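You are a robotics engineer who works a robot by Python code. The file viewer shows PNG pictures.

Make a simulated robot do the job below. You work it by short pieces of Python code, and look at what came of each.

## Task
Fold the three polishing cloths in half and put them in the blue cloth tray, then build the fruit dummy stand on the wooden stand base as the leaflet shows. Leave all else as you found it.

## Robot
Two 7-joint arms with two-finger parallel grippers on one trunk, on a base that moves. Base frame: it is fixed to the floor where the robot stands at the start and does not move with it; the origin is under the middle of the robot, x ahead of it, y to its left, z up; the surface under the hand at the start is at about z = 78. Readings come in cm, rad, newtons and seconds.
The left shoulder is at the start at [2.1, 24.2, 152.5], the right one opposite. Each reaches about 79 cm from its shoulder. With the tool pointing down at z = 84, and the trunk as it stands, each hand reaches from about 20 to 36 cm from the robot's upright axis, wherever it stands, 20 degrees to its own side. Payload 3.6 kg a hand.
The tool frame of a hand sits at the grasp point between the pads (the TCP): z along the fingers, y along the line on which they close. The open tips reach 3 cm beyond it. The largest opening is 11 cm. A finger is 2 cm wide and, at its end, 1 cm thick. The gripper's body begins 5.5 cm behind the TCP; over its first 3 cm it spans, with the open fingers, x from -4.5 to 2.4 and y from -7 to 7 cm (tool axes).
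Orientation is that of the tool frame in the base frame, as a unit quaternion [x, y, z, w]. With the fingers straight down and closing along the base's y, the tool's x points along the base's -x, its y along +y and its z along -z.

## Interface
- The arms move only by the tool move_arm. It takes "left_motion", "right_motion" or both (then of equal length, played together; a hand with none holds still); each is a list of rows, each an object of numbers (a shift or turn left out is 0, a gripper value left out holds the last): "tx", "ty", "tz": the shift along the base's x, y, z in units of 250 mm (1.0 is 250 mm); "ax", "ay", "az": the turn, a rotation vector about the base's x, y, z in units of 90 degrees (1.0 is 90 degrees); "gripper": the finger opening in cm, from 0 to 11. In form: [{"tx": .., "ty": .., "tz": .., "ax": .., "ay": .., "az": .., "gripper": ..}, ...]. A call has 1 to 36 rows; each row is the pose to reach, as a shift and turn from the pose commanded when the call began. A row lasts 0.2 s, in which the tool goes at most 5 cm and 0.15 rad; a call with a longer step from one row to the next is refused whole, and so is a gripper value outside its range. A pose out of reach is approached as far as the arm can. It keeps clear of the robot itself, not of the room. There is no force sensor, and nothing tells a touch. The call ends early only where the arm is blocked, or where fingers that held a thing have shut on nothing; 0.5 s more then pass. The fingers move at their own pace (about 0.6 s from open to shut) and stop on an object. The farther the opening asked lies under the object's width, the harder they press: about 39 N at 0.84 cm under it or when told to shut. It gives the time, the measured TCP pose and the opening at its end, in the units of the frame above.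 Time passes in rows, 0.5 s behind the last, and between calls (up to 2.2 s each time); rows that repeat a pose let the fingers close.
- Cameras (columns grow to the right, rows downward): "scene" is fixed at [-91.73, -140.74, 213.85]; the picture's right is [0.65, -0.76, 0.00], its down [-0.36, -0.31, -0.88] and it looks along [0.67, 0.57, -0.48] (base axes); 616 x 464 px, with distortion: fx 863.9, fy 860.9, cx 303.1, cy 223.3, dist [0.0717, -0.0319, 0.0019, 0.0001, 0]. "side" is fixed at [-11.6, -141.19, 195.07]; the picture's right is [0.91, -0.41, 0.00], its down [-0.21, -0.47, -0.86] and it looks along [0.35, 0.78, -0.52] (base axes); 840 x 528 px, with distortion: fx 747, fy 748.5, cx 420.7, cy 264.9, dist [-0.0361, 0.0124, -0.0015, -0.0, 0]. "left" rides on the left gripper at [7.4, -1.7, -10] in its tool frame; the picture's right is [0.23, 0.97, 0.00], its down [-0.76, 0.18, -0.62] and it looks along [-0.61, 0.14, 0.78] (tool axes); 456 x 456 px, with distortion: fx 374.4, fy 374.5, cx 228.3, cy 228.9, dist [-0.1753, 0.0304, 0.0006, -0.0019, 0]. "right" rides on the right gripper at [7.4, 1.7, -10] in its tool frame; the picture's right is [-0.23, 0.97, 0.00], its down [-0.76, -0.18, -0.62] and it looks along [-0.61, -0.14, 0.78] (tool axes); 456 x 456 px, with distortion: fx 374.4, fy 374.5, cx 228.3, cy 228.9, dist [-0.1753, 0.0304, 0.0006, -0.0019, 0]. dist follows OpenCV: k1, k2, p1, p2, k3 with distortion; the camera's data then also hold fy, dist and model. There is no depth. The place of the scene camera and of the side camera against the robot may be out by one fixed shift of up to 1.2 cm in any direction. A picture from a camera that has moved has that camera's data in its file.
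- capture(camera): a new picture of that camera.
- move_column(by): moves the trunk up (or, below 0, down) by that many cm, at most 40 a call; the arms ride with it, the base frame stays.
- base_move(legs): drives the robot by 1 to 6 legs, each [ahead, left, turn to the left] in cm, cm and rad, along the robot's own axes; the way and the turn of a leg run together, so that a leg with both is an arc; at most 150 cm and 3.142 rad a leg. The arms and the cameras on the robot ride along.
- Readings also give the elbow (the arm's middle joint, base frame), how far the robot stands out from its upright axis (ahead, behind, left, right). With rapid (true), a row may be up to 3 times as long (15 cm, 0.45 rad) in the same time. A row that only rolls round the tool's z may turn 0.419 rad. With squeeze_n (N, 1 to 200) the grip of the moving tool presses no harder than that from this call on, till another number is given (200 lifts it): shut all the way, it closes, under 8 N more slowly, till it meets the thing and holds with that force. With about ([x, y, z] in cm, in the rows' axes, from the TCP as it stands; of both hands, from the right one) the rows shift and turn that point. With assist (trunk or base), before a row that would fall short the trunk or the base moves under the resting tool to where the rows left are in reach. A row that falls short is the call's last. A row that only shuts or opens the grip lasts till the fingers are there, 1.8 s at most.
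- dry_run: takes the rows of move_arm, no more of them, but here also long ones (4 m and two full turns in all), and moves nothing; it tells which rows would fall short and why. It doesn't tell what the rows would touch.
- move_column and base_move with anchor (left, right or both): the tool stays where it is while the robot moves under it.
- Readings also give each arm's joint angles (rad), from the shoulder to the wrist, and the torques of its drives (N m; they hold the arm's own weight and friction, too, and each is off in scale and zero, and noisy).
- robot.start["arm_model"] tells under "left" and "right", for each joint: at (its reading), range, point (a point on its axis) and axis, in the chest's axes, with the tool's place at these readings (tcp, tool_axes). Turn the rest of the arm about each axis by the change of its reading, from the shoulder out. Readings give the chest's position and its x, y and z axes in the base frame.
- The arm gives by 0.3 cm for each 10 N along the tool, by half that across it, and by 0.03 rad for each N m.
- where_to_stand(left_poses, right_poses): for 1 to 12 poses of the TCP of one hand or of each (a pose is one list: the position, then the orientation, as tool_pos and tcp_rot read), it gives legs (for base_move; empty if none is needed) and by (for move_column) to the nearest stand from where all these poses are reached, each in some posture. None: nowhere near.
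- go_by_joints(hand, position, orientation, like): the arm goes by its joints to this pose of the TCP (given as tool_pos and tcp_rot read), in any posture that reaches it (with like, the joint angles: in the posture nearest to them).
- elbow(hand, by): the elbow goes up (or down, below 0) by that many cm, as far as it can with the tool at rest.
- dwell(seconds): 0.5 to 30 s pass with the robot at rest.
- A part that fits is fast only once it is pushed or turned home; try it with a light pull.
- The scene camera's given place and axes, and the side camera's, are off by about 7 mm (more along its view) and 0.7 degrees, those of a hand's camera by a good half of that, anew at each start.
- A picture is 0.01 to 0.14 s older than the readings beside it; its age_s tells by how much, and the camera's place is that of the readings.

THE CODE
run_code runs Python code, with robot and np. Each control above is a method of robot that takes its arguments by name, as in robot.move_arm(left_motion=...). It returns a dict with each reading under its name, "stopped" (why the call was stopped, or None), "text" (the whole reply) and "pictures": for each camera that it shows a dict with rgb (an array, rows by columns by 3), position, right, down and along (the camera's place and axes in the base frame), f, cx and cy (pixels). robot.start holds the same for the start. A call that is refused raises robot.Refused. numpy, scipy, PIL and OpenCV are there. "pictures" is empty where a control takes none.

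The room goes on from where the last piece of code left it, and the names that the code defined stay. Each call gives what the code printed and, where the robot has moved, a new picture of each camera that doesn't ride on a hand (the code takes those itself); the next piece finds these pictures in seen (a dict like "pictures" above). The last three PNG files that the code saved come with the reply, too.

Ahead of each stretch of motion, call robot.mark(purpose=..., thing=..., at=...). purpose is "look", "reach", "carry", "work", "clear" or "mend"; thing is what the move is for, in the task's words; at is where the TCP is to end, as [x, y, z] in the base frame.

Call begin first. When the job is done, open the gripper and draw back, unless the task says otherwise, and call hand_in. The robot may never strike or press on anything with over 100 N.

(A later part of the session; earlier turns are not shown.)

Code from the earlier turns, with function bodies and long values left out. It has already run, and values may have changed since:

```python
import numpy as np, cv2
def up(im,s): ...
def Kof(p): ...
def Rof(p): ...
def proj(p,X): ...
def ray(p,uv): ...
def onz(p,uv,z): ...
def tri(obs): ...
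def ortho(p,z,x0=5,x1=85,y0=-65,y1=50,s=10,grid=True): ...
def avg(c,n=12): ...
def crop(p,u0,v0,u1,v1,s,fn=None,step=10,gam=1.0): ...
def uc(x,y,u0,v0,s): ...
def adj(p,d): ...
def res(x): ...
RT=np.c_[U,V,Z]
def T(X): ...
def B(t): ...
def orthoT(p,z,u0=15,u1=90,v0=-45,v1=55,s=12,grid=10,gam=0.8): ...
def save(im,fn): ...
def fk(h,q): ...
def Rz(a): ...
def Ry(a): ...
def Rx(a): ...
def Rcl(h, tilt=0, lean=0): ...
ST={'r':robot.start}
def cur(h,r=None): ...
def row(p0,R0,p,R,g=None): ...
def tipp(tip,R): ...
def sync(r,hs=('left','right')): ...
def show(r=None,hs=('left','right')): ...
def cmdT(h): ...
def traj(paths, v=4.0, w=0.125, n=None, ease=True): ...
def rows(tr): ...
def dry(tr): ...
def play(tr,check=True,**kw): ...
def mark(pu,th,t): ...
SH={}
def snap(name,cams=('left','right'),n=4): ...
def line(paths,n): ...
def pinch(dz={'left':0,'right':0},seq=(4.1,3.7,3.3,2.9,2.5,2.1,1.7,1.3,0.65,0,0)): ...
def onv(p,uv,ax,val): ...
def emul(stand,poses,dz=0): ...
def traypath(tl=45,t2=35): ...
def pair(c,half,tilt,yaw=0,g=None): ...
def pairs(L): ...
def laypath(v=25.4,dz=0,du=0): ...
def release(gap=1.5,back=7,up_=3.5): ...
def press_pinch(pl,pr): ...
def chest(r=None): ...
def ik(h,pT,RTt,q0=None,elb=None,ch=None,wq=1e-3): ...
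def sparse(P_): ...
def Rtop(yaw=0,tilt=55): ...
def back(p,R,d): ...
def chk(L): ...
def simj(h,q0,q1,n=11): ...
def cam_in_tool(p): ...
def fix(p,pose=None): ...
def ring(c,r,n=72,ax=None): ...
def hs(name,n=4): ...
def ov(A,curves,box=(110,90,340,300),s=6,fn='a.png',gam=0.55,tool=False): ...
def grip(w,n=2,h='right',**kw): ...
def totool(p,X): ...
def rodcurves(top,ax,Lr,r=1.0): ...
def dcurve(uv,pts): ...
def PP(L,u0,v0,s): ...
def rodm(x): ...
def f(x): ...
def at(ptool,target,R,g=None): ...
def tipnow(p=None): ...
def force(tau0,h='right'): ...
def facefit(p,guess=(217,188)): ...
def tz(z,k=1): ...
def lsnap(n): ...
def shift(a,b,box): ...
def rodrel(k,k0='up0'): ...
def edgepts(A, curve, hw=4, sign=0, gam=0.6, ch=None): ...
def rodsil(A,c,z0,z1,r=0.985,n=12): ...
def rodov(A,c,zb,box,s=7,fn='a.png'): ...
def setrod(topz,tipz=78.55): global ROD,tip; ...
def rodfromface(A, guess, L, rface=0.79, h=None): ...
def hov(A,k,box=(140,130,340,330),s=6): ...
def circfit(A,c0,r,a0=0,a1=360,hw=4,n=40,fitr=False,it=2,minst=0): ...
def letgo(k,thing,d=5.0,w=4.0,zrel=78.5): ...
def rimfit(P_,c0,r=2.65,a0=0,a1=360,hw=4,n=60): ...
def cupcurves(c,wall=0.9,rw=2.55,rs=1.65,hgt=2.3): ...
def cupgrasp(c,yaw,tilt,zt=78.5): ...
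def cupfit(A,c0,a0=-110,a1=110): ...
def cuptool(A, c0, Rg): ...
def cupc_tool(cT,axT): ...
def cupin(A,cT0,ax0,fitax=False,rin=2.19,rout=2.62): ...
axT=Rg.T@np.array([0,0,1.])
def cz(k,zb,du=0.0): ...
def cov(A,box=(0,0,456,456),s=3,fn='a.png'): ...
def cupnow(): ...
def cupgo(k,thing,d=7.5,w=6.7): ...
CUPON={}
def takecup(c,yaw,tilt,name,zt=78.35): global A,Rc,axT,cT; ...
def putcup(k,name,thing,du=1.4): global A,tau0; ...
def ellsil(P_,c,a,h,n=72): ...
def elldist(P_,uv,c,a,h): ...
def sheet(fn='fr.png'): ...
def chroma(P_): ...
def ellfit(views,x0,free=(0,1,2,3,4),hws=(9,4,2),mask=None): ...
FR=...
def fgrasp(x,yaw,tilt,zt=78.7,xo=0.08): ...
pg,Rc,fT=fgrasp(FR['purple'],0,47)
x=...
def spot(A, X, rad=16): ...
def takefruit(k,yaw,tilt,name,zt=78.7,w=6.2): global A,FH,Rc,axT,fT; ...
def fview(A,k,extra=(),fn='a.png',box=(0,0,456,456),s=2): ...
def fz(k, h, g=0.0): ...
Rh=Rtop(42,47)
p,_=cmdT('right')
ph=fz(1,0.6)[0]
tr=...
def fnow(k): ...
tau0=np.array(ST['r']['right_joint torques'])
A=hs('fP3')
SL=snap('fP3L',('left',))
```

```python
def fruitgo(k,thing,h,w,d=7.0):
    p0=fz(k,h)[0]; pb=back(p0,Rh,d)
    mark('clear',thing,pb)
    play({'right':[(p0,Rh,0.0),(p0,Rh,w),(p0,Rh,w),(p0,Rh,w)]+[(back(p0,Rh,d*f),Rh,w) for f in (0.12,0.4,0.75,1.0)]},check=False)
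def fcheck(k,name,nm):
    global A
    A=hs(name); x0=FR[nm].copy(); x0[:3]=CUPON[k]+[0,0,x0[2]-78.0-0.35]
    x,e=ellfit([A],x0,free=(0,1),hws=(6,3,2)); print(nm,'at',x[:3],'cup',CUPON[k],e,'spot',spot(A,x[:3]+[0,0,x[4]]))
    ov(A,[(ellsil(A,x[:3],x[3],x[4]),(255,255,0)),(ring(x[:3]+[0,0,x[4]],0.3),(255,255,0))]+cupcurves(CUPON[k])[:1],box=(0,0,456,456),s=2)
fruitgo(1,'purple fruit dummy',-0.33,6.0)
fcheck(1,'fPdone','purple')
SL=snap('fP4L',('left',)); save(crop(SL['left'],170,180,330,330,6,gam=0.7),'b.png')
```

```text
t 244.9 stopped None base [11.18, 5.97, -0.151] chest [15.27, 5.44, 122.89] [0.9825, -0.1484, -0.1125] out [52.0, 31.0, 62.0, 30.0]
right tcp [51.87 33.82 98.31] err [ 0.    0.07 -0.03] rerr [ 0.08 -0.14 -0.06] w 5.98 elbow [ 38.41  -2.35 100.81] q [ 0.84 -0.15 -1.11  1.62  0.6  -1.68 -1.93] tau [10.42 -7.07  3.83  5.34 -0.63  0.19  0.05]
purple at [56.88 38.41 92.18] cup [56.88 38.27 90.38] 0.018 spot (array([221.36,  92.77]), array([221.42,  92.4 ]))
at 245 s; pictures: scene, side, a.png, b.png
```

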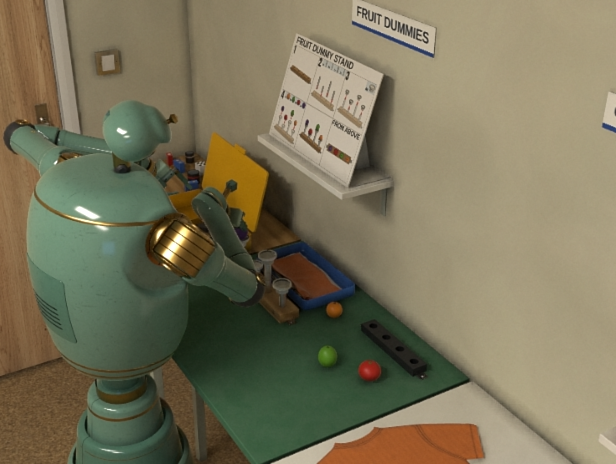

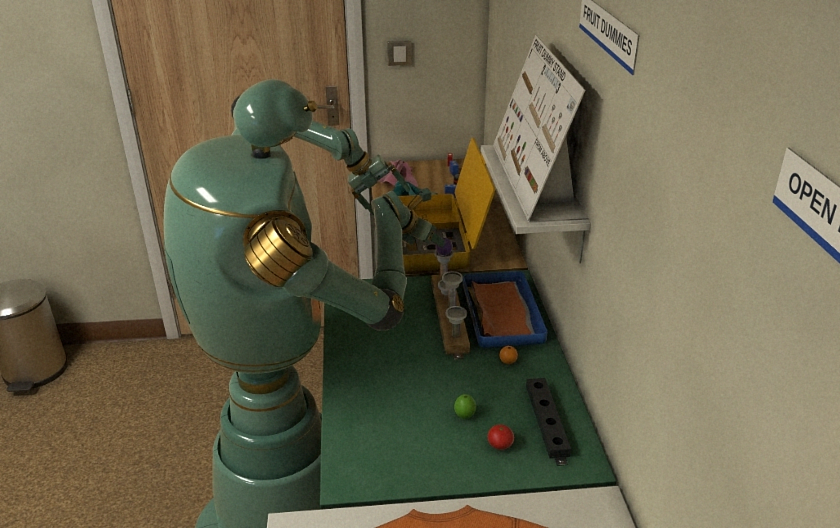

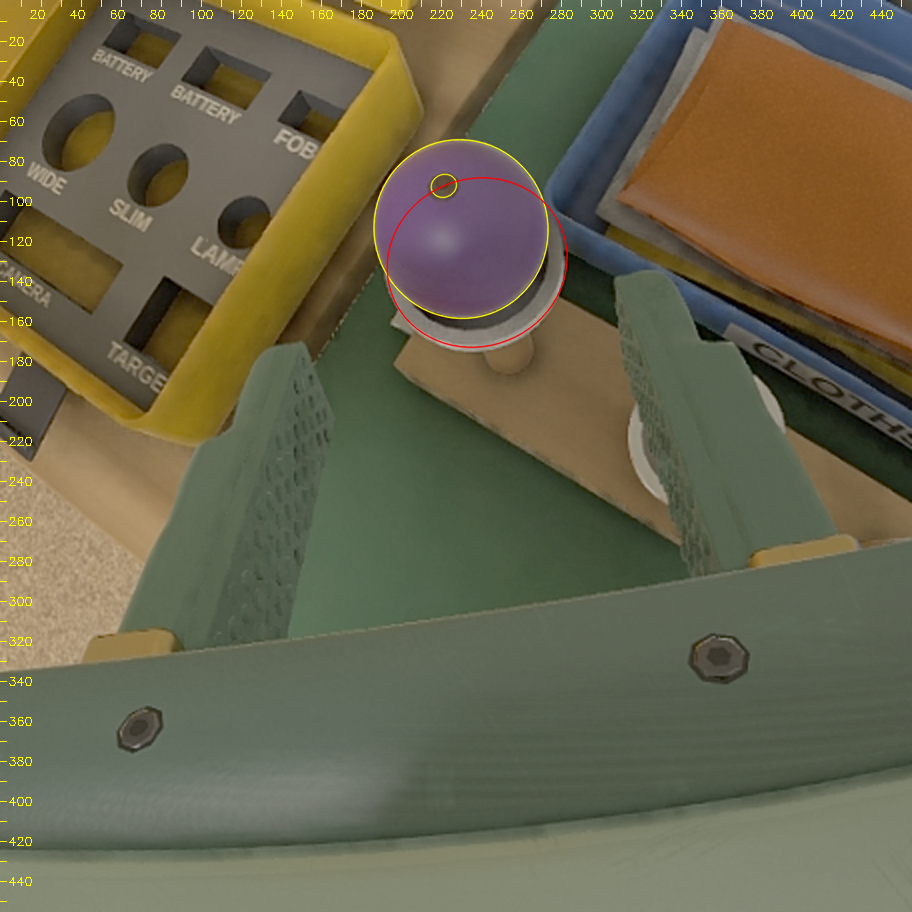

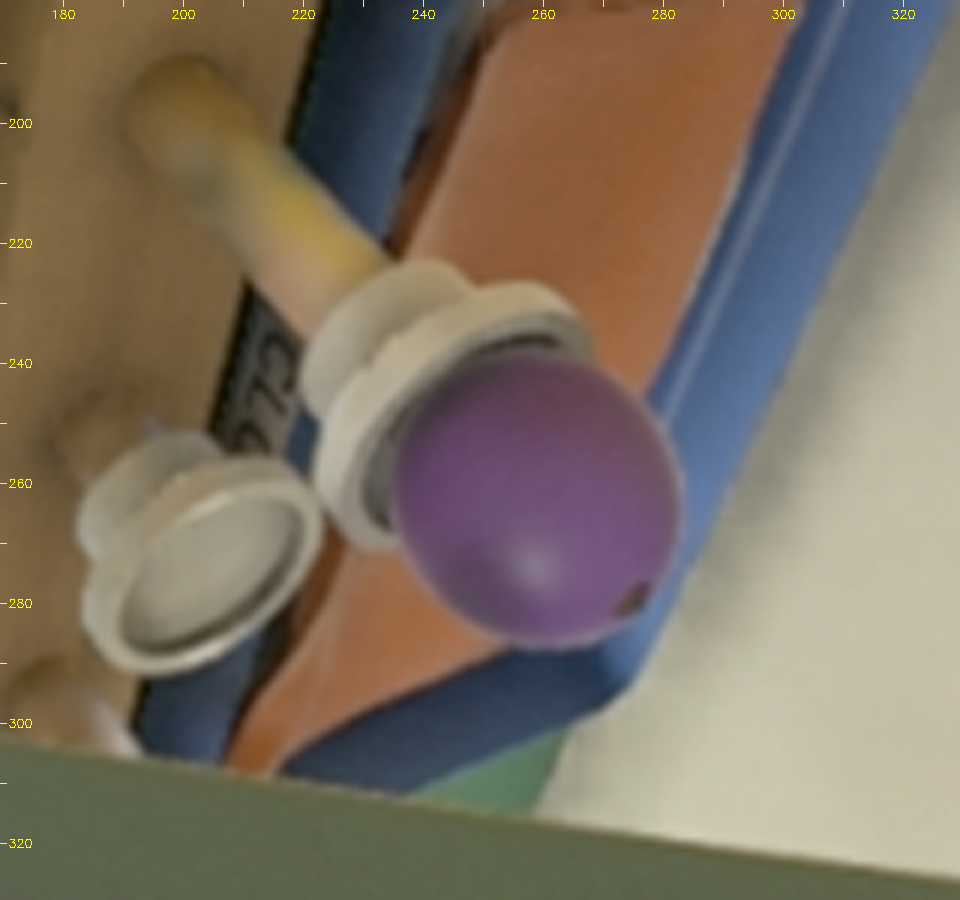

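```python
FR['red']=np.array([61.84,-22.6,80.2,2.76,2.4])
pg,Rc,_=fgrasp(FR['red'],0,55); pre=back(pg,Rc,5.5)
mark('reach','red fruit dummy',pg)
r_=play(traj({'right':[((51.5,20,98.5),Rtop(28,49),6.4),((56,3,94.5),Rtop(14,51),7.0),((58,-13,89.3),Rtop(4,54),7.3),((56.6,-20.8,86.6),Rtop(0,55),7.3),(pre,Rc,7.3)]},v=4.5))
if r_:
    A=hs('fR0'); x,e=ellfit([A],FR['red'],free=(0,1,3,4),hws=(6,3,2)); print(x,e,spot(A,x[:3]+[0,0,x[4]]))
    im=ov(A,[(ellsil(A,x[:3],x[3],x[4]),(255,255,0)),(ring(x[:3]+[0,0,x[4]],0.3),(255,255,0))],box=(0,0,456,456),s=2)
```

```text
t 248.4 stopped None base [11.18, 5.97, -0.151] chest [15.24, 5.4, 122.88] [0.9825, -0.1484, -0.1124] out [48.0, 31.0, 62.0, 60.0]
right tcp [ 55.61 -22.57  84.4 ] err [-0.1   0.03  0.01] rerr [ 0.01 -0.05 -0.14] w 7.18 elbow [ 23.68 -41.58 109.79] q [-0.1   1.21 -0.6   2.07 -0.1  -0.96 -1.24] tau [ 4.26  9.06  4.92  4.02 -0.6  -0.31 -0.05]
[ 61.69 -22.68  80.2    2.74   2.6 ] 0.018 (array([223.61, 100.77]), array([223.32,  98.38]))
at 248 s; pictures: scene, side, a.png
```

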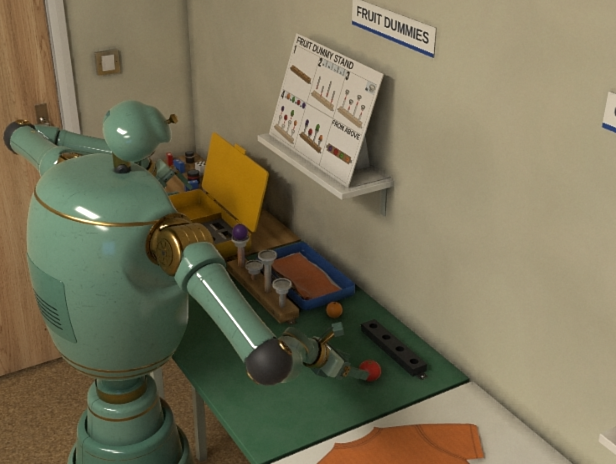

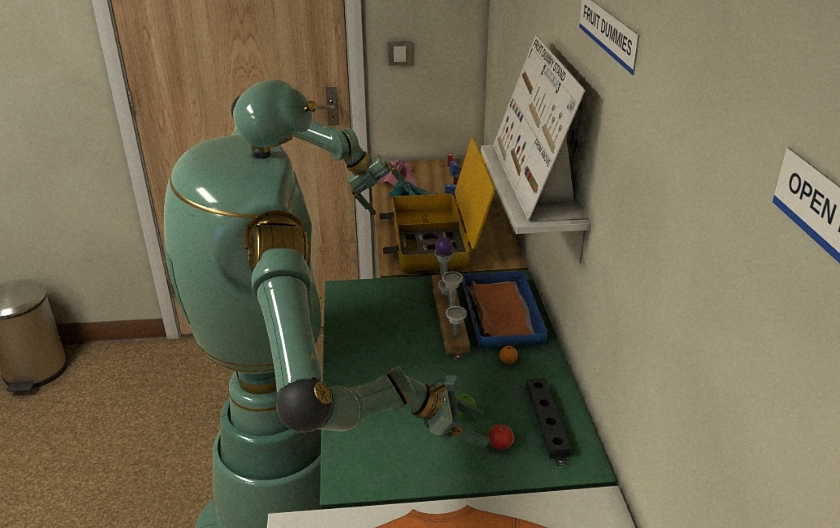

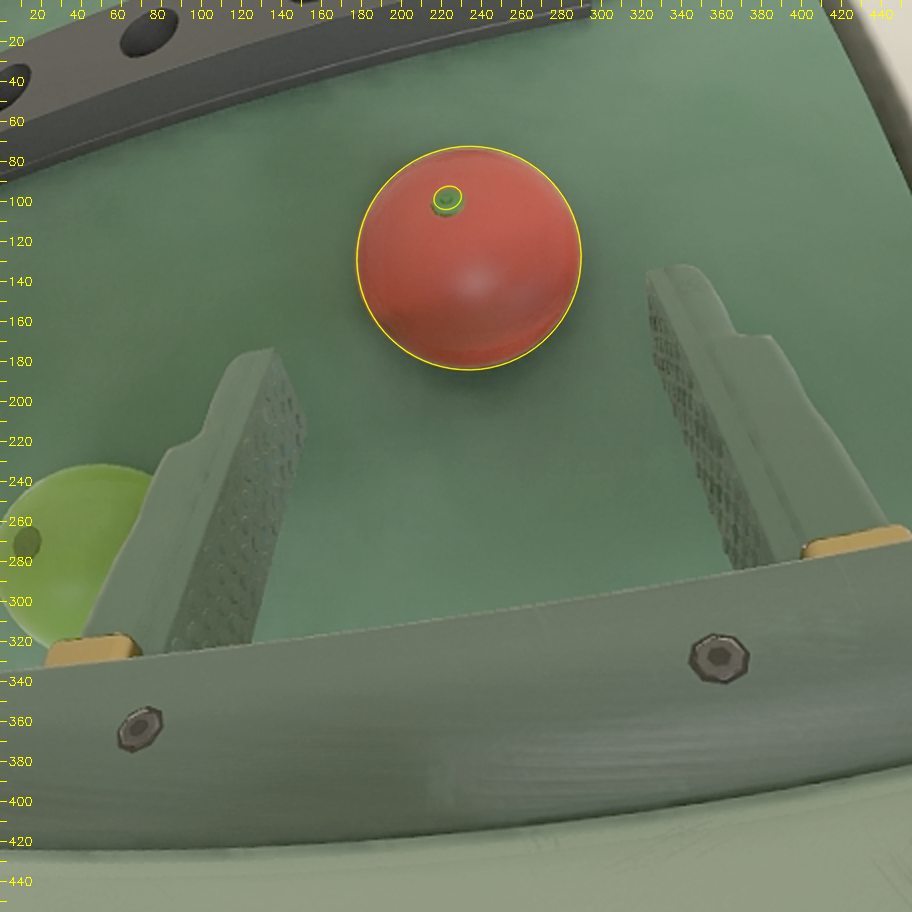

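```python
FR['red']=np.array([61.72,-22.67,80.2,2.73,2.42]); takefruit('red',0,55,'fR1',zt=78.55,w=7.0)
print(ellfit([A],FR['red'],free=(0,1),hws=(4,2)))
```

```text
t 249.7 stopped None base [11.18, 5.97, -0.151] chest [15.25, 5.41, 122.89] [0.9825, -0.1484, -0.1124] out [49.0, 31.0, 62.0, 58.0]
right tcp [ 60.24 -22.61  81.06] err [-0.07  0.06 -0.03] rerr [-0.14 -0.08 -0.09] w 6.88 elbow [ 25.35 -39.13 105.9 ] q [ 0.09  1.06 -0.68  1.84 -0.09 -0.82 -1.39] tau [ 4.7   9.91  5.47  4.15 -0.53 -0.22  0.04]
t 251.8 stopped None base [11.18, 5.97, -0.151] chest [15.25, 5.41, 122.89] [0.9825, -0.1484, -0.1125] out [49.0, 31.0, 62.0, 58.0]
right tcp [ 60.31 -22.72  81.08] err [-0.   -0.05 -0.01] rerr [-0.16  0.02 -0.1 ] w 5.49 elbow [ 25.47 -39.08 106.03] q [ 0.09  1.07 -0.68  1.83 -0.09 -0.82 -1.39] tau [ 5.14 10.02  5.45  4.32 -0.56 -0.24  0.03]
fT [0.09 0.   1.66] spot (array([218.3 , 160.24]), array([218.58, 163.52])) centre [ 61.72 -22.72  80.2 ]
(array([ 61.87, -22.72,  80.2 ,   2.73,   2.42]), 0.047)
at 252 s; pictures: scene, side, a.png
```

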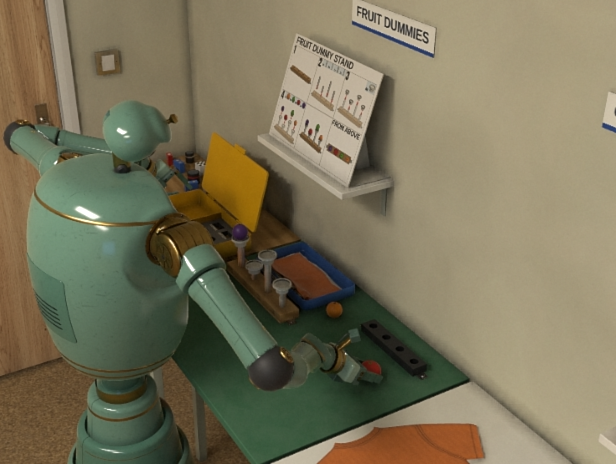

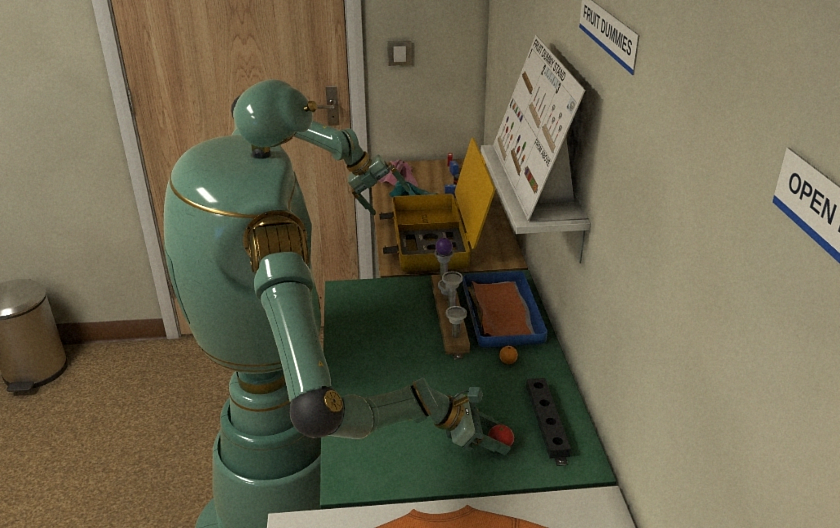

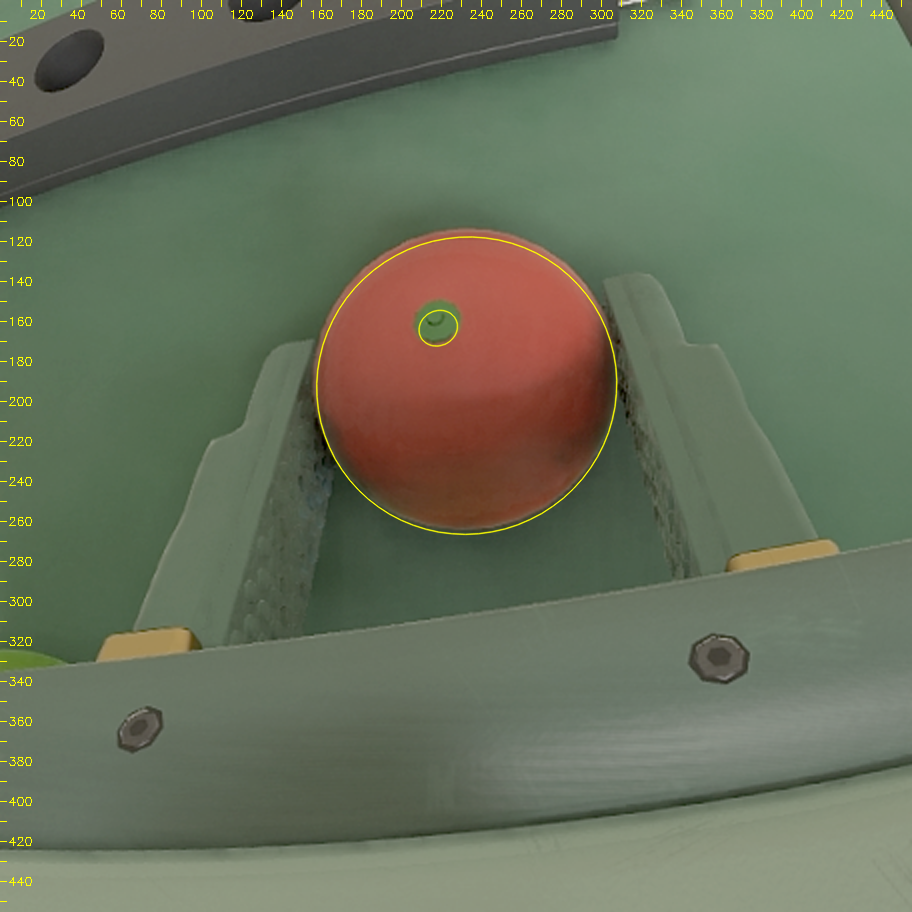

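```python
fT=fT+0.12*np.array([0.574,0,0.819]); FR['red'][3]=2.76
def boxpts(x0,x1,y0,y1,z0,z1,st=0.5):
    g=np.stack(np.meshgrid(*[np.linspace(a,b,max(2,int(np.ceil((b-a)/st))+1)) for a,b in ((x0,x1),(y0,y1),(z0,z1))]),-1).reshape(-1,3); return g
def handpts(w,fr=None):
    P_=[boxpts(-4.5,2.4,-max(5.5,w/2+1.6),max(5.5,w/2+1.6),-12,-5.5,0.7),boxpts(2,10,-1,4.3,-13,-8.5,1.0),boxpts(-4.5,4.5,-4.5,4.5,-24,-12,1.5)]
    for s_ in (1,-1):
        P_.append(boxpts(-1,1.1,w/2,w/2+1.1,0.3,3)*[1,s_,1]); P_.append(boxpts(-1.1,1.2,w/2,w/2+1.9,-5.5,0.8)*[1,s_,1])
    if fr is not None:
        d=np.random.RandomState(0).randn(500,3); d/=np.linalg.norm(d,axis=1)[:,None]; P_.append(fT+d*fr)
    return np.vstack(P_)
def cyl(X,c,r,z0,z1):
    a=np.linalg.norm(X[:,:2]-c[:2],axis=1)-r; b=np.maximum(z0-X[:,2],X[:,2]-z1); return (np.hypot(np.maximum(a,0),np.maximum(b,0))+np.minimum(np.maximum(a,b),0)).min()
PLACED={1:'purple'}; LOOSE=['green','orange']
def clearance(tr,w=None,fr=None,skip=()):
    out={}; prev=cmdT('right'); seq=[]
    for p,R,g in tr['right']:
        for f in (0.33,0.66,1): seq.append((prev[0]+(p-prev[0])*f,R,g))
        prev=(p,R)
    for i,(p,R,g) in enumerate(seq):
        X=p+handpts(w or g,fr)@R.T; D_={}
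        for k,c_ in CUPON.items():
            if k in skip: continue
            D_['cup%d'%k]=min(cyl(X,c_,2.65,c_[2]-0.8,c_[2]),cyl(X,c_,1.8,c_[2]-2.3,c_[2]),cyl(X,c_,1.0,80,c_[2]))
            if k in PLACED: x=FR[PLACED[k]]; D_[PLACED[k]]=(np.linalg.norm((X-(c_+[0,0,x[2]-78.35]))/[x[3],x[3],x[4]],axis=1).min()-1)*x[3]
        for k in LOOSE: x=FR[k]; D_[k]=(np.linalg.norm((X-x[:3])/[x[3],x[3],x[4]],axis=1).min()-1)*x[3]
        for k,d in D_.items():
            if k not in out or d<out[k][0]: out[k]=(round(float(d),2),i//3)
    return {k:v for k,v in out.items() if v[0]<4}
CUPON[2]=np.array([57.07,29.92,85.33])
Rh=Rtop(3,55); p,_=cmdT('right'); ph=fz(2,0.6)[0]; print(ph)
tr=traj({'right':[(p+[0.2,0.2,4.5],Rc,0.0),((60,-14,88.8),Rtop(2,55),0.0),((53,3,91.5),Rtop(6,55),0.0),((48.7,15,91.5),Rtop(8,55),0.0),((48.3,26,90.8),Rtop(5,55),0.0),((50.6,29.55,90.2),Rh,0.0),(ph+[-1.2,-0.06,0.6],Rh,0.0),(ph,Rh,0.0)]},v=4.0)
print(dry(tr),clearance(tr,5.5,2.76,skip=(2,)))
```

```text
[55.54 29.84 89.01]
(19, 'every row is in reach') {'cup4': (1.73, 11), 'cup1': (1.08, 18), 'purple': (2.05, 18), 'cup3': (1.82, 18), 'green': (2.55, 0)}
at 252 s; pictures: scene, side
```

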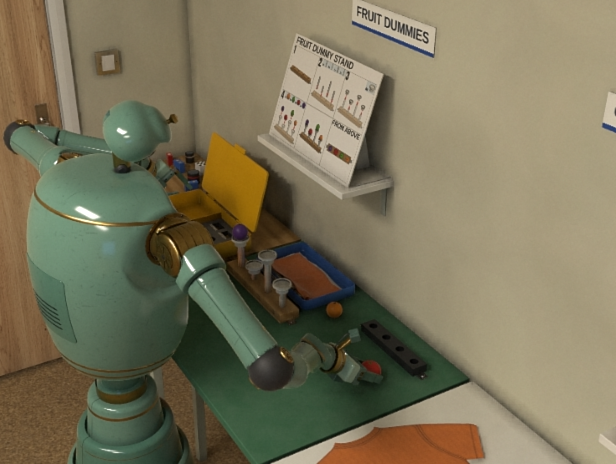

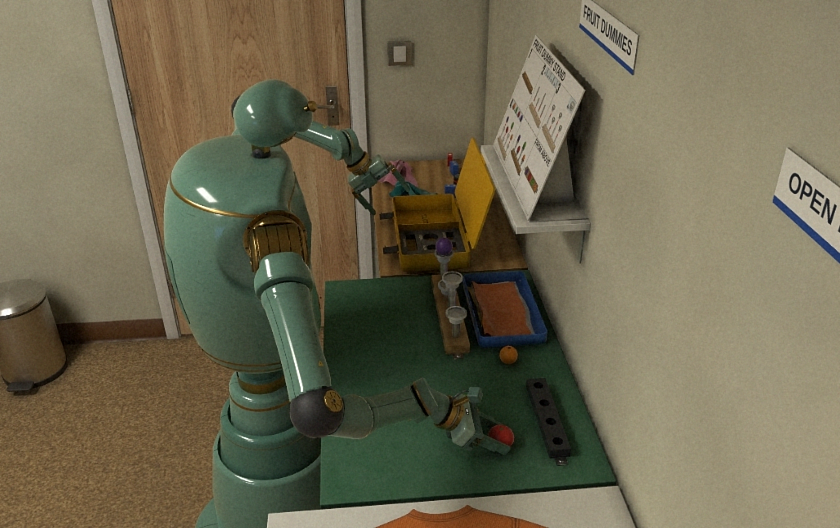

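```python
Rh=Rtop(7,55); ph=fz(2,0.6)[0]; dv=np.array([np.cos(np.radians(7)),np.sin(np.radians(7)),0])
tr=traj({'right':[(p+[0.2,0.2,4.5],Rc,0.0),((60,-14,88.8),Rtop(2,55),0.0),((52.5,3,92),Rtop(6,55),0.0),((48.5,15,92),Rtop(8,55),0.0),((48.2,25.5,90.8),Rtop(7,55),0.0),(ph-5*dv+[0,0,1.2],Rh,0.0)]},v=4.0,ease=True)
tr['right']=tr['right'][:-1]+[(ph-d*dv+[0,0,z],Rh,0.0) for d,z in ((4.6,1.2),(2.8,1.0),(1.2,0.7),(0.3,0.35),(0,0))]
print(dry(tr),clearance(tr,5.5,2.76,skip=(2,)), clearance({'right':tr['right'][-1:]*2},6.5,None,skip=(2,)) if 0 else '')
print(np.array([k[0] for k in tr['right'][-9:]]))
mark('carry','red fruit dummy',fz(2,-0.35)[0])
if play(tr):
    A=hs('fR2'); im=fview(A,'red',cupcurves(CUPON[2])[:2]+cupcurves(CUPON[1])[:1],s=3)
    SL=snap('fR2L',('left',)); save(crop(SL['left'],150,180,310,330,6,gam=0.7),'b.png')
```

```text
(22, 'every row is in reach') {'cup4': (2.29, 11), 'cup1': (1.15, 21), 'purple': (2.13, 20), 'cup3': (1.49, 20), 'green': (2.55, 0)} 
[[48.34 18.48 91.79]
 [48.24 22.26 91.29]
 [48.22 25.77 90.76]
 [49.62 28.1  90.39]
 [50.98 29.17 90.21]
 [52.77 29.39 90.01]
 [54.36 29.59 89.71]
 [55.25 29.7  89.36]
 [55.55 29.73 89.01]]
t 257.0 stopped None base [11.18, 5.97, -0.151] chest [15.28, 5.44, 122.87] [0.9825, -0.1484, -0.1127] out [53.0, 31.0, 62.0, 30.0]
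right tcp [55.56 29.75 89.07] err [0.01 0.02 0.06] rerr [ 0.17  0.11 -0.  ] w 5.49 elbow [35.12 -0.74 99.11] q [ 0.74 -0.22 -1.24  1.28  0.13 -1.73 -1.28] tau [ 9.65 -8.13  3.29  6.22 -0.94 -0.22  0.  ]
fT [0.16 0.   1.76] spot (array([218.44, 160.05]), array([218.12, 160.06])) centre [57.08 29.94 88.19]
at 257 s; pictures: scene, side, a.png, b.png
```

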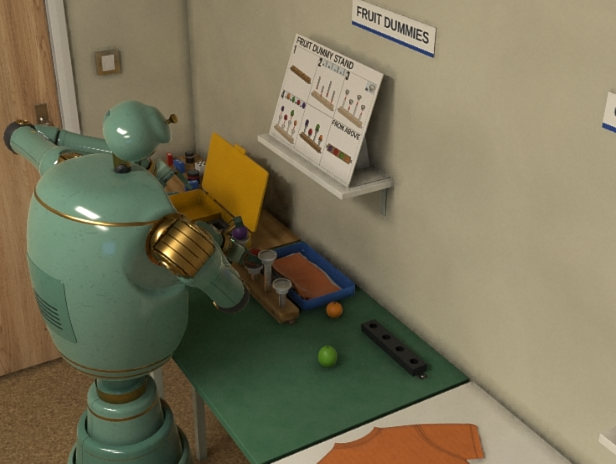

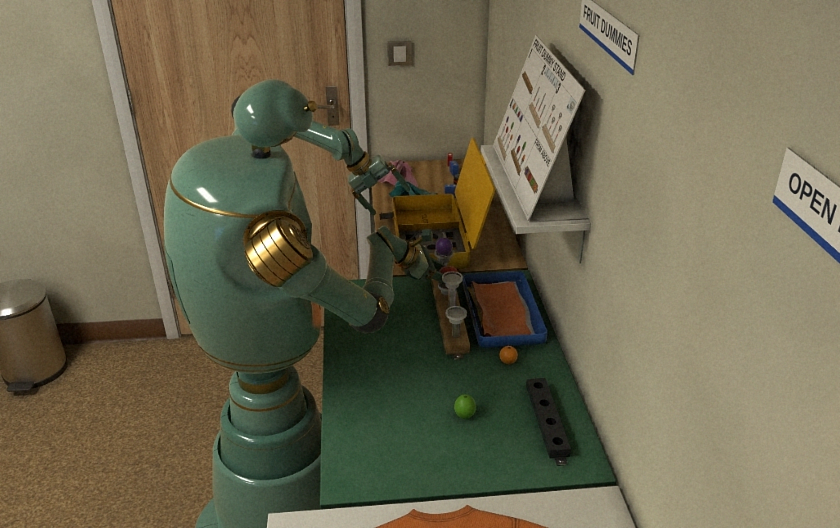

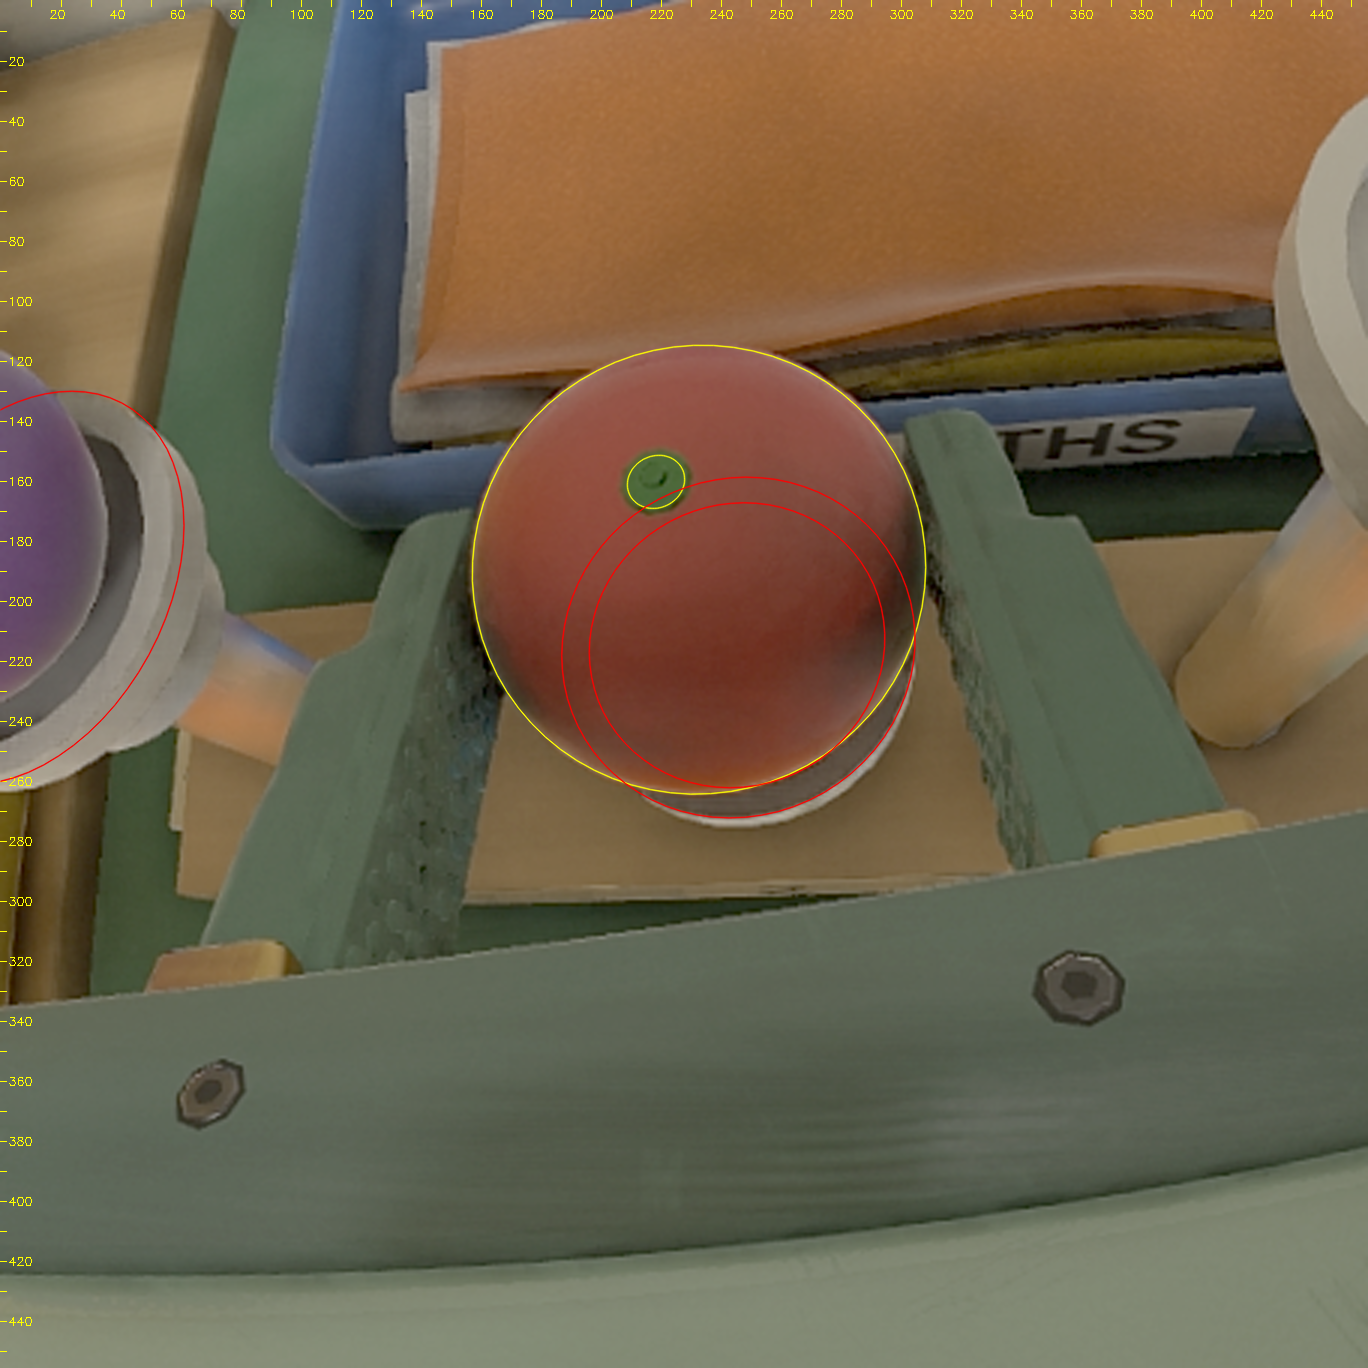

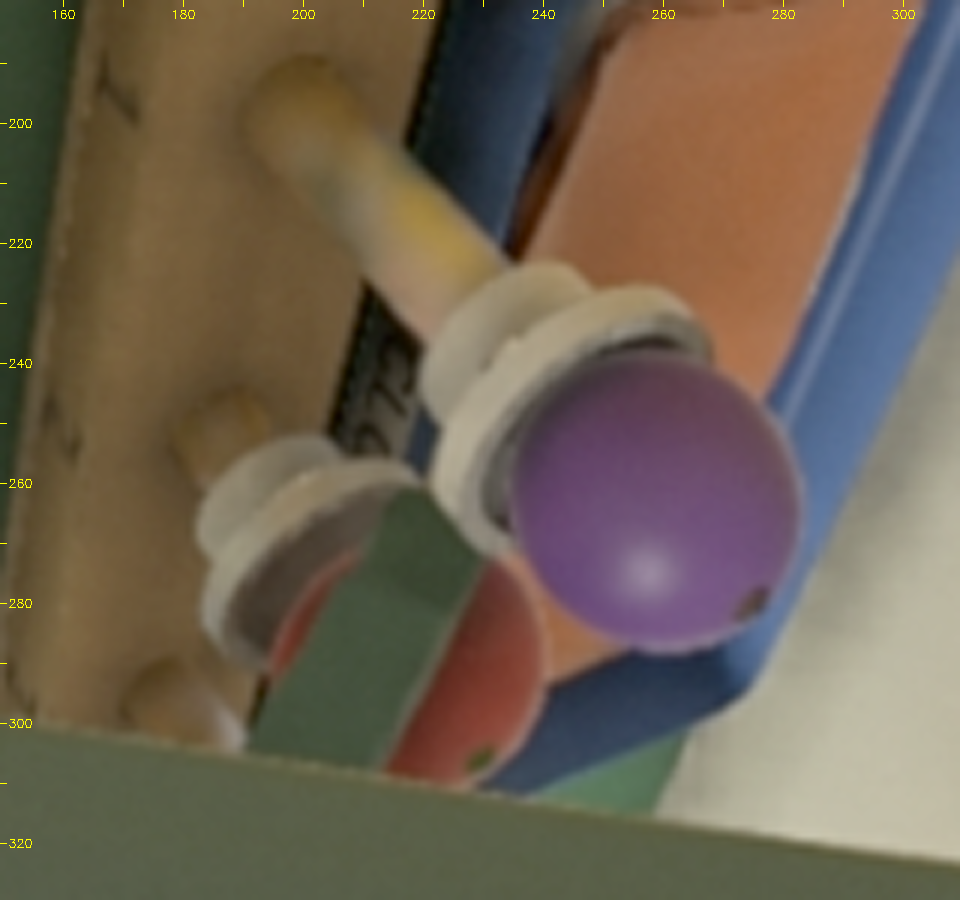

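```python
tau0=np.array(ST['r']['right_joint torques'])
play({'right':[fz(2,h) for h in (0.35,0.05,-0.2,-0.4,-0.52)]},check=False); print(fnow(2),force(tau0))
A=hs('fR3'); im=fview(A,'red',cupcurves(CUPON[2])[:2],box=(110,90,370,330),s=3)
p0=fz(2,-0.33)[0]; print(clearance({'right':[(back(p0,Rh,7.5*f),Rh,6.4) for f in (0,0.12,0.4,0.75,1.0)]},skip=(2,)))
```

```text
t 258.3 stopped None base [11.18, 5.97, -0.151] chest [15.23, 5.43, 122.88] [0.9825, -0.1485, -0.1123] out [53.0, 31.0, 62.0, 31.0]
right tcp [55.55 29.7  88.13] err [ 0.   -0.04  0.24] rerr [ 0.21 -0.04 -0.01] w 5.49 elbow [35.1  -0.72 98.99] q [ 0.74 -0.22 -1.26  1.25  0.11 -1.7  -1.26] tau [ 7.87 -7.06  2.47  3.98  0.1   0.26  0.07]
[ 0.   -0.03 -0.28] [ 3.7   4.57 -8.01]
fT [0.16 0.   1.76] spot (array([218.52, 160.  ]), array([218.12, 160.06])) centre [57.07 29.89 87.25]
{'cup1': (1.1, 1), 'purple': (2.31, 1), 'cup3': (1.67, 1)}
at 258 s; pictures: scene, side, a.png
```

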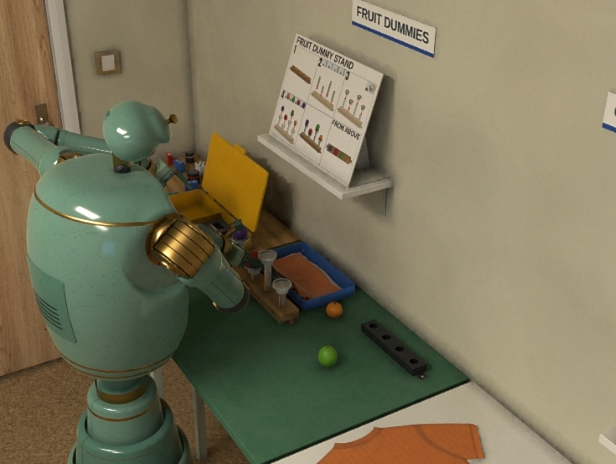

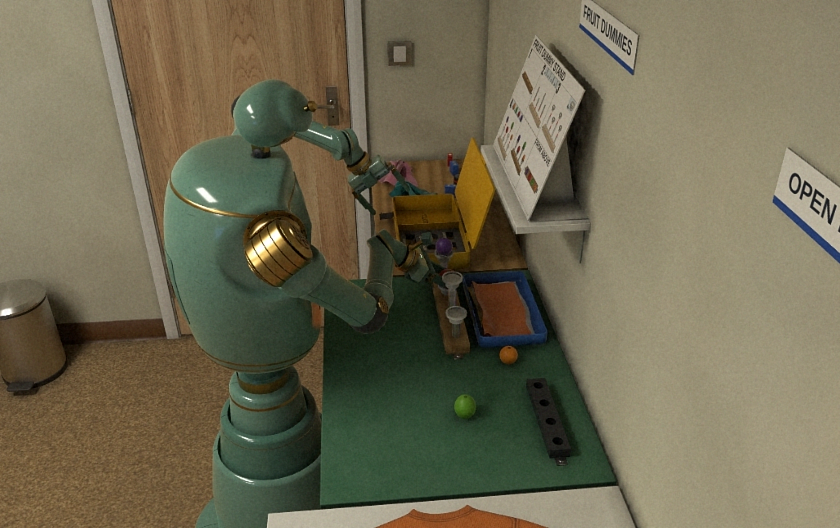

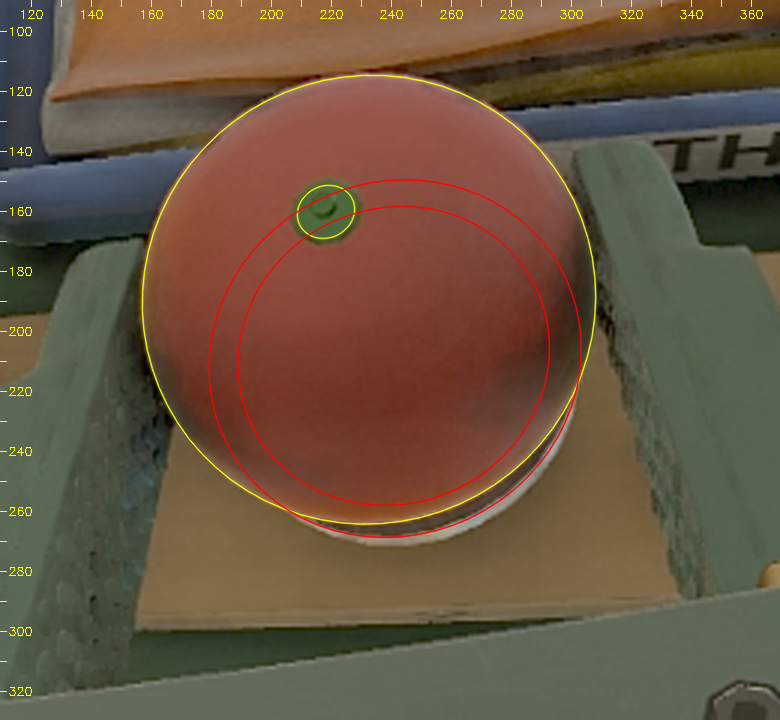

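```python
fruitgo(2,'red fruit dummy',-0.29,6.5,d=8.5)
fcheck(2,'fRdone','red'); PLACED[2]='red'
LOOSE=['green']
pg,Rc,fT_=fgrasp(FR['orange'],22,45,zt=78.5); pre=back(pg,Rc,5.0); print(pg,fT_,pre)
tr=traj({'right':[((48.5,14,93.5),Rtop(11,52),6.4),((53.5,2,92),Rtop(17,48),6.3),((60.3,1.6,87.6),Rtop(21,45),6.2),(pre,Rc,6.2)]},v=4.2)
print(dry(tr),clearance(tr),clearance({'right':tr['right']+[(pg,Rc,6.2)]}))
```

```text
t 260.6 stopped None base [11.18, 5.97, -0.151] chest [15.25, 5.44, 122.91] [0.9825, -0.1485, -0.1122] out [48.0, 31.0, 62.0, 30.0]
right tcp [48.66 28.83 93.  ] err [ 0.03 -0.05  0.01] rerr [ 0.24 -0.19 -0.01] w 6.5 elbow [32.67 -1.35 97.3 ] q [ 0.64 -0.22 -1.29  1.57  0.2  -2.06 -1.19] tau [ 8.15 -9.09  2.59  5.76 -0.78 -0.16  0.05]
red at [57.12 29.87 87.18] cup [57.07 29.92 85.33] 0.046 spot (array([222.3,  81.5]), array([223.05,  80.88]))
[67.53  4.59 81.33] [0.08 0.   2.24] [64.25  3.26 84.86]
(12, 'every row is in reach') {'cup4': (3.97, 11), 'cup3': (2.25, 1)} {'cup4': (3.82, 12), 'cup3': (2.25, 1)}
at 261 s; pictures: scene, side, a.png
```

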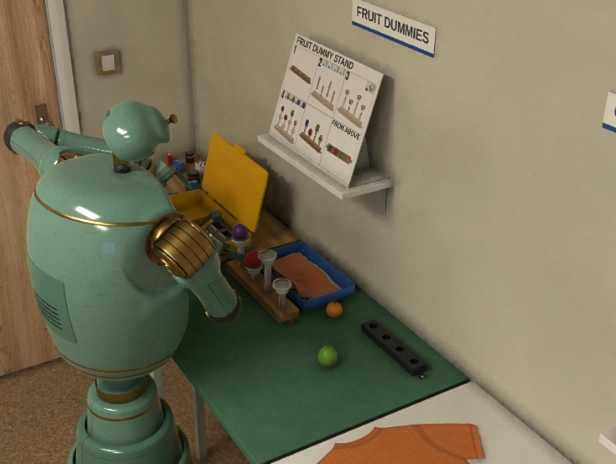

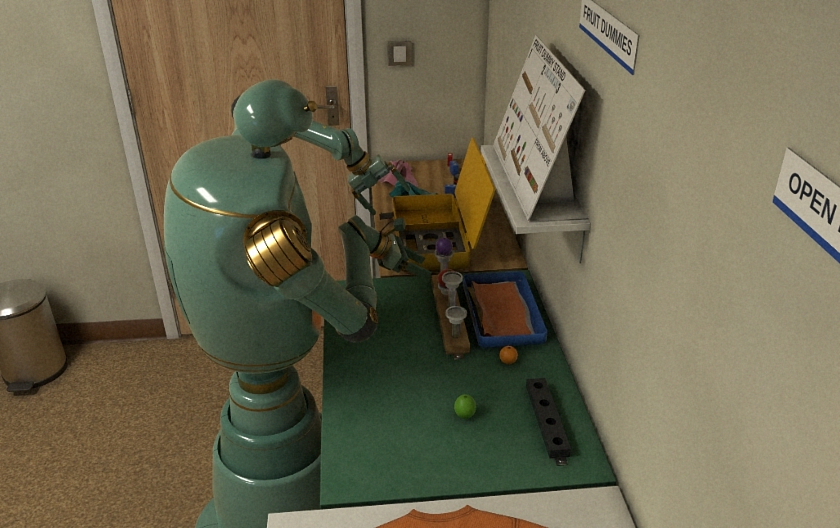

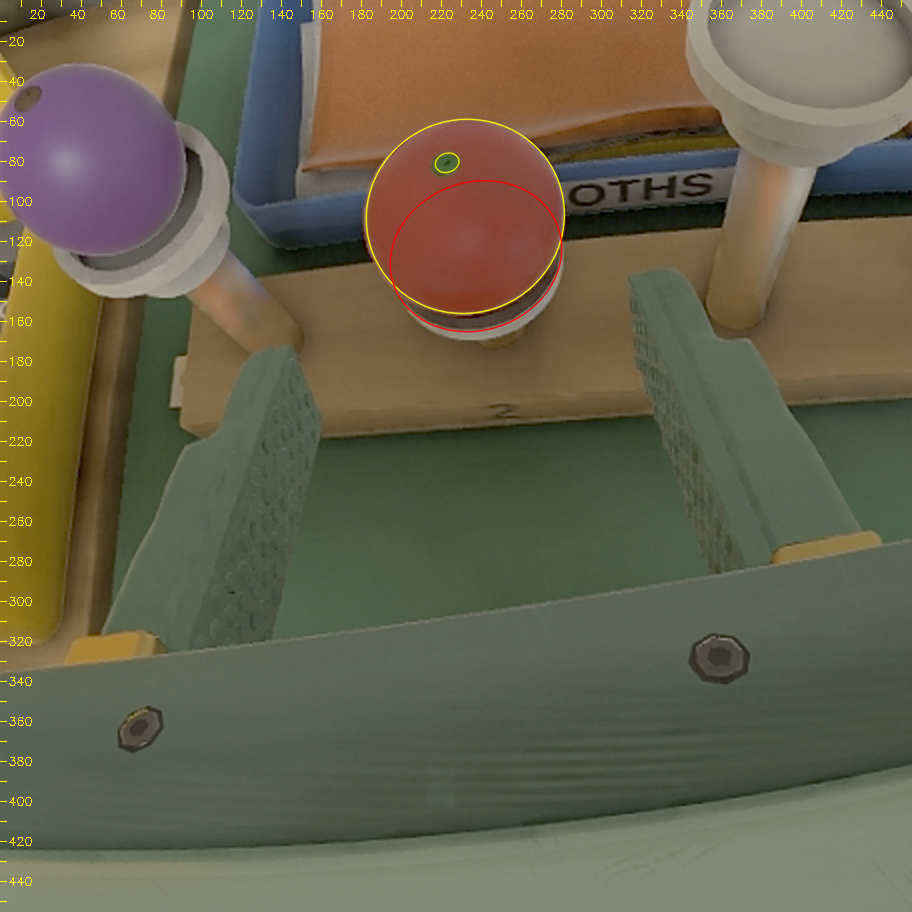

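```python
mark('reach','orange fruit dummy',pg)
if play(tr):
    A=hs('fO0'); x,e=ellfit([A],FR['orange'],free=(0,1,3,4),hws=(6,3,2)); print(x,e,spot(A,x[:3]+[0,0,x[4]]))
    im=ov(A,[(ellsil(A,x[:3],x[3],x[4]),(255,255,0)),(ring(x[:3]+[0,0,x[4]],0.3),(255,255,0))],box=(0,0,456,456),s=2)
```

```text
t 263.5 stopped None base [11.18, 5.96, -0.151] chest [15.25, 5.42, 122.92] [0.9825, -0.1484, -0.1122] out [57.0, 31.0, 62.0, 49.0]
right tcp [64.24  3.2  84.95] err [-0.01 -0.06  0.09] rerr [ 0.33  0.05 -0.09] w 6.19 elbow [ 38.45 -27.28 102.59] q [ 0.76  0.66 -1.16  1.77  0.52 -1.15 -1.82] tau [10.09  2.4   5.75  4.72 -0.69  0.11  0.04]
[68.96  5.15 79.8   2.25  2.4 ] 0.005 (array([223.56, 115.16]), array([223.08, 113.1 ]))
at 264 s; pictures: scene, side, a.png
```

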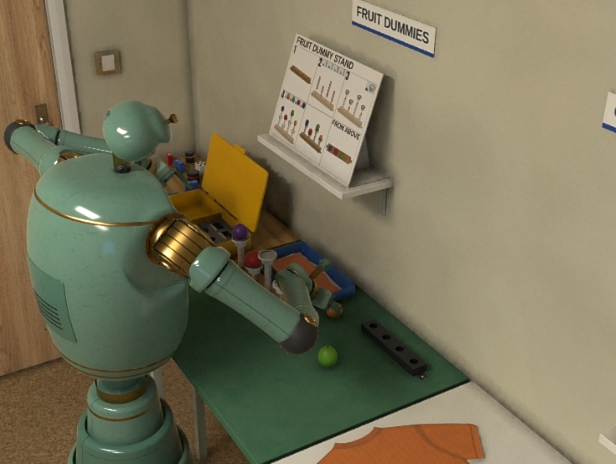

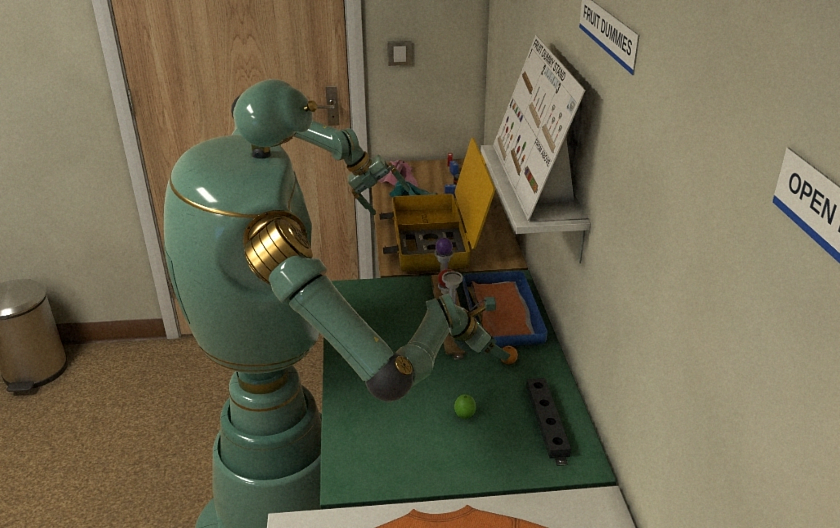

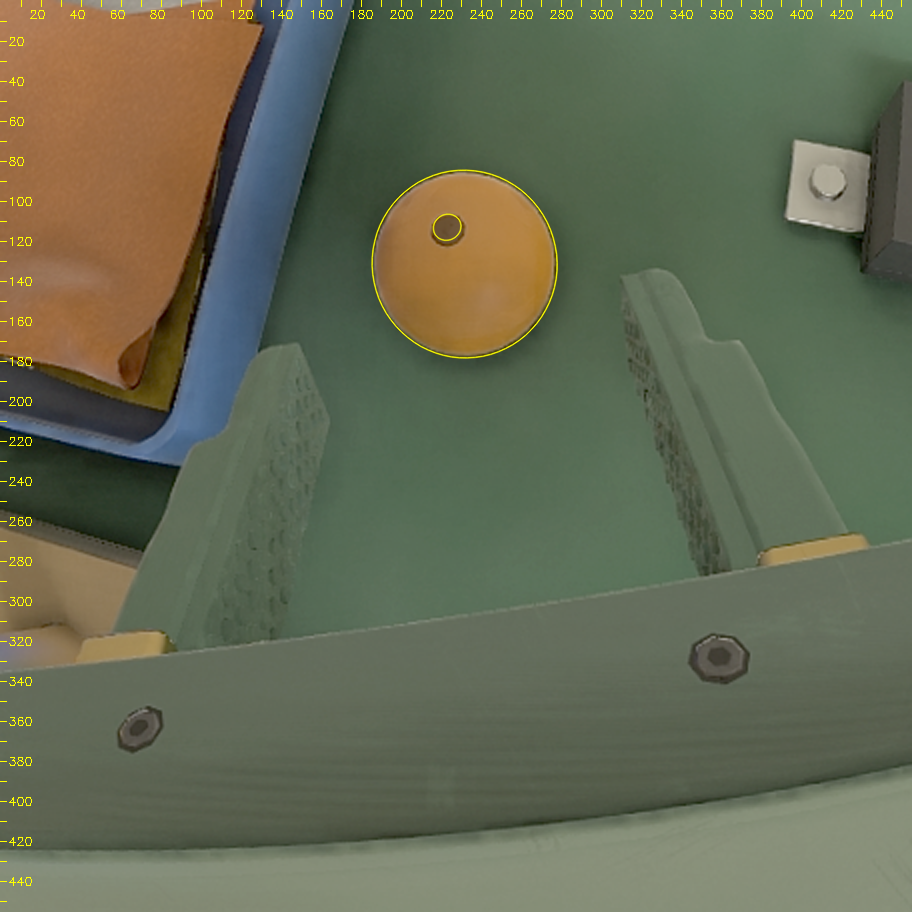

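```python
FR['orange']=np.array([68.98,5.16,79.8,2.22,2.2]); takefruit('orange',22,45,'fO1',zt=78.45,w=6.0)
xo_=ellfit([A],FR['orange'],free=(0,1),hws=(4,2)); print(xo_)
Rh=Rtop(4,45); p,_=cmdT('right'); ph=fz(4,0.6)[0]; print(ph,CUPON[4])
tr=traj({'right':[(p+[-0.3,-0.1,4.5],Rc,0.0),((63,5.5,91.5),Rtop(15,45),0.0),((57.5,10,93.3),Rtop(7,45),0.0),(ph+[0.1,-0.5,0.9],Rh,0.0),(ph,Rh,0.0)]},v=3.5)
print(dry(tr),clearance(tr,4.5,2.22),clearance({'right':tr['right'][:-3]},4.5,2.22))
```

```text
t 264.9 stopped None base [11.18, 5.97, -0.151] chest [15.26, 5.42, 122.91] [0.9825, -0.1484, -0.1123] out [61.0, 31.0, 62.0, 46.0]
right tcp [67.46  4.56 81.28] err [-0.05 -0.    0.  ] rerr [ 0.31  0.09 -0.09] w 5.89 elbow [ 39.65 -24.   101.8 ] q [ 0.8   0.56 -1.2   1.52  0.47 -0.98 -1.89] tau [10.99  2.06  5.71  4.54 -0.54  0.13  0.04]
t 266.5 stopped None base [11.18, 5.97, -0.151] chest [15.24, 5.42, 122.92] [0.9825, -0.1485, -0.1122] out [60.0, 31.0, 62.0, 46.0]
right tcp [67.51  4.51 81.33] err [ 0.01 -0.06  0.05] rerr [ 0.13 -0.03 -0.18] w 4.28 elbow [ 39.65 -24.   101.8 ] q [ 0.8   0.56 -1.2   1.52  0.47 -0.99 -1.89] tau [11.16  1.87  5.35  4.4  -0.5   0.21  0.04]
fT [0.05 0.   2.22] spot (array([221.15, 168.69]), array([222.  , 170.04])) centre [69.    5.11 79.8 ]
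(array([69.06,  5.14, 79.8 ,  2.22,  2.2 ]), 0.03)
[55.39 13.12 91.81] [56.99 13.23 87.88]
(9, 'every row is in reach') {'cup4': (0.22, 8), 'cup3': (1.65, 8)} {'cup4': (2.46, 5)}
at 267 s; pictures: scene, side, a.png
```

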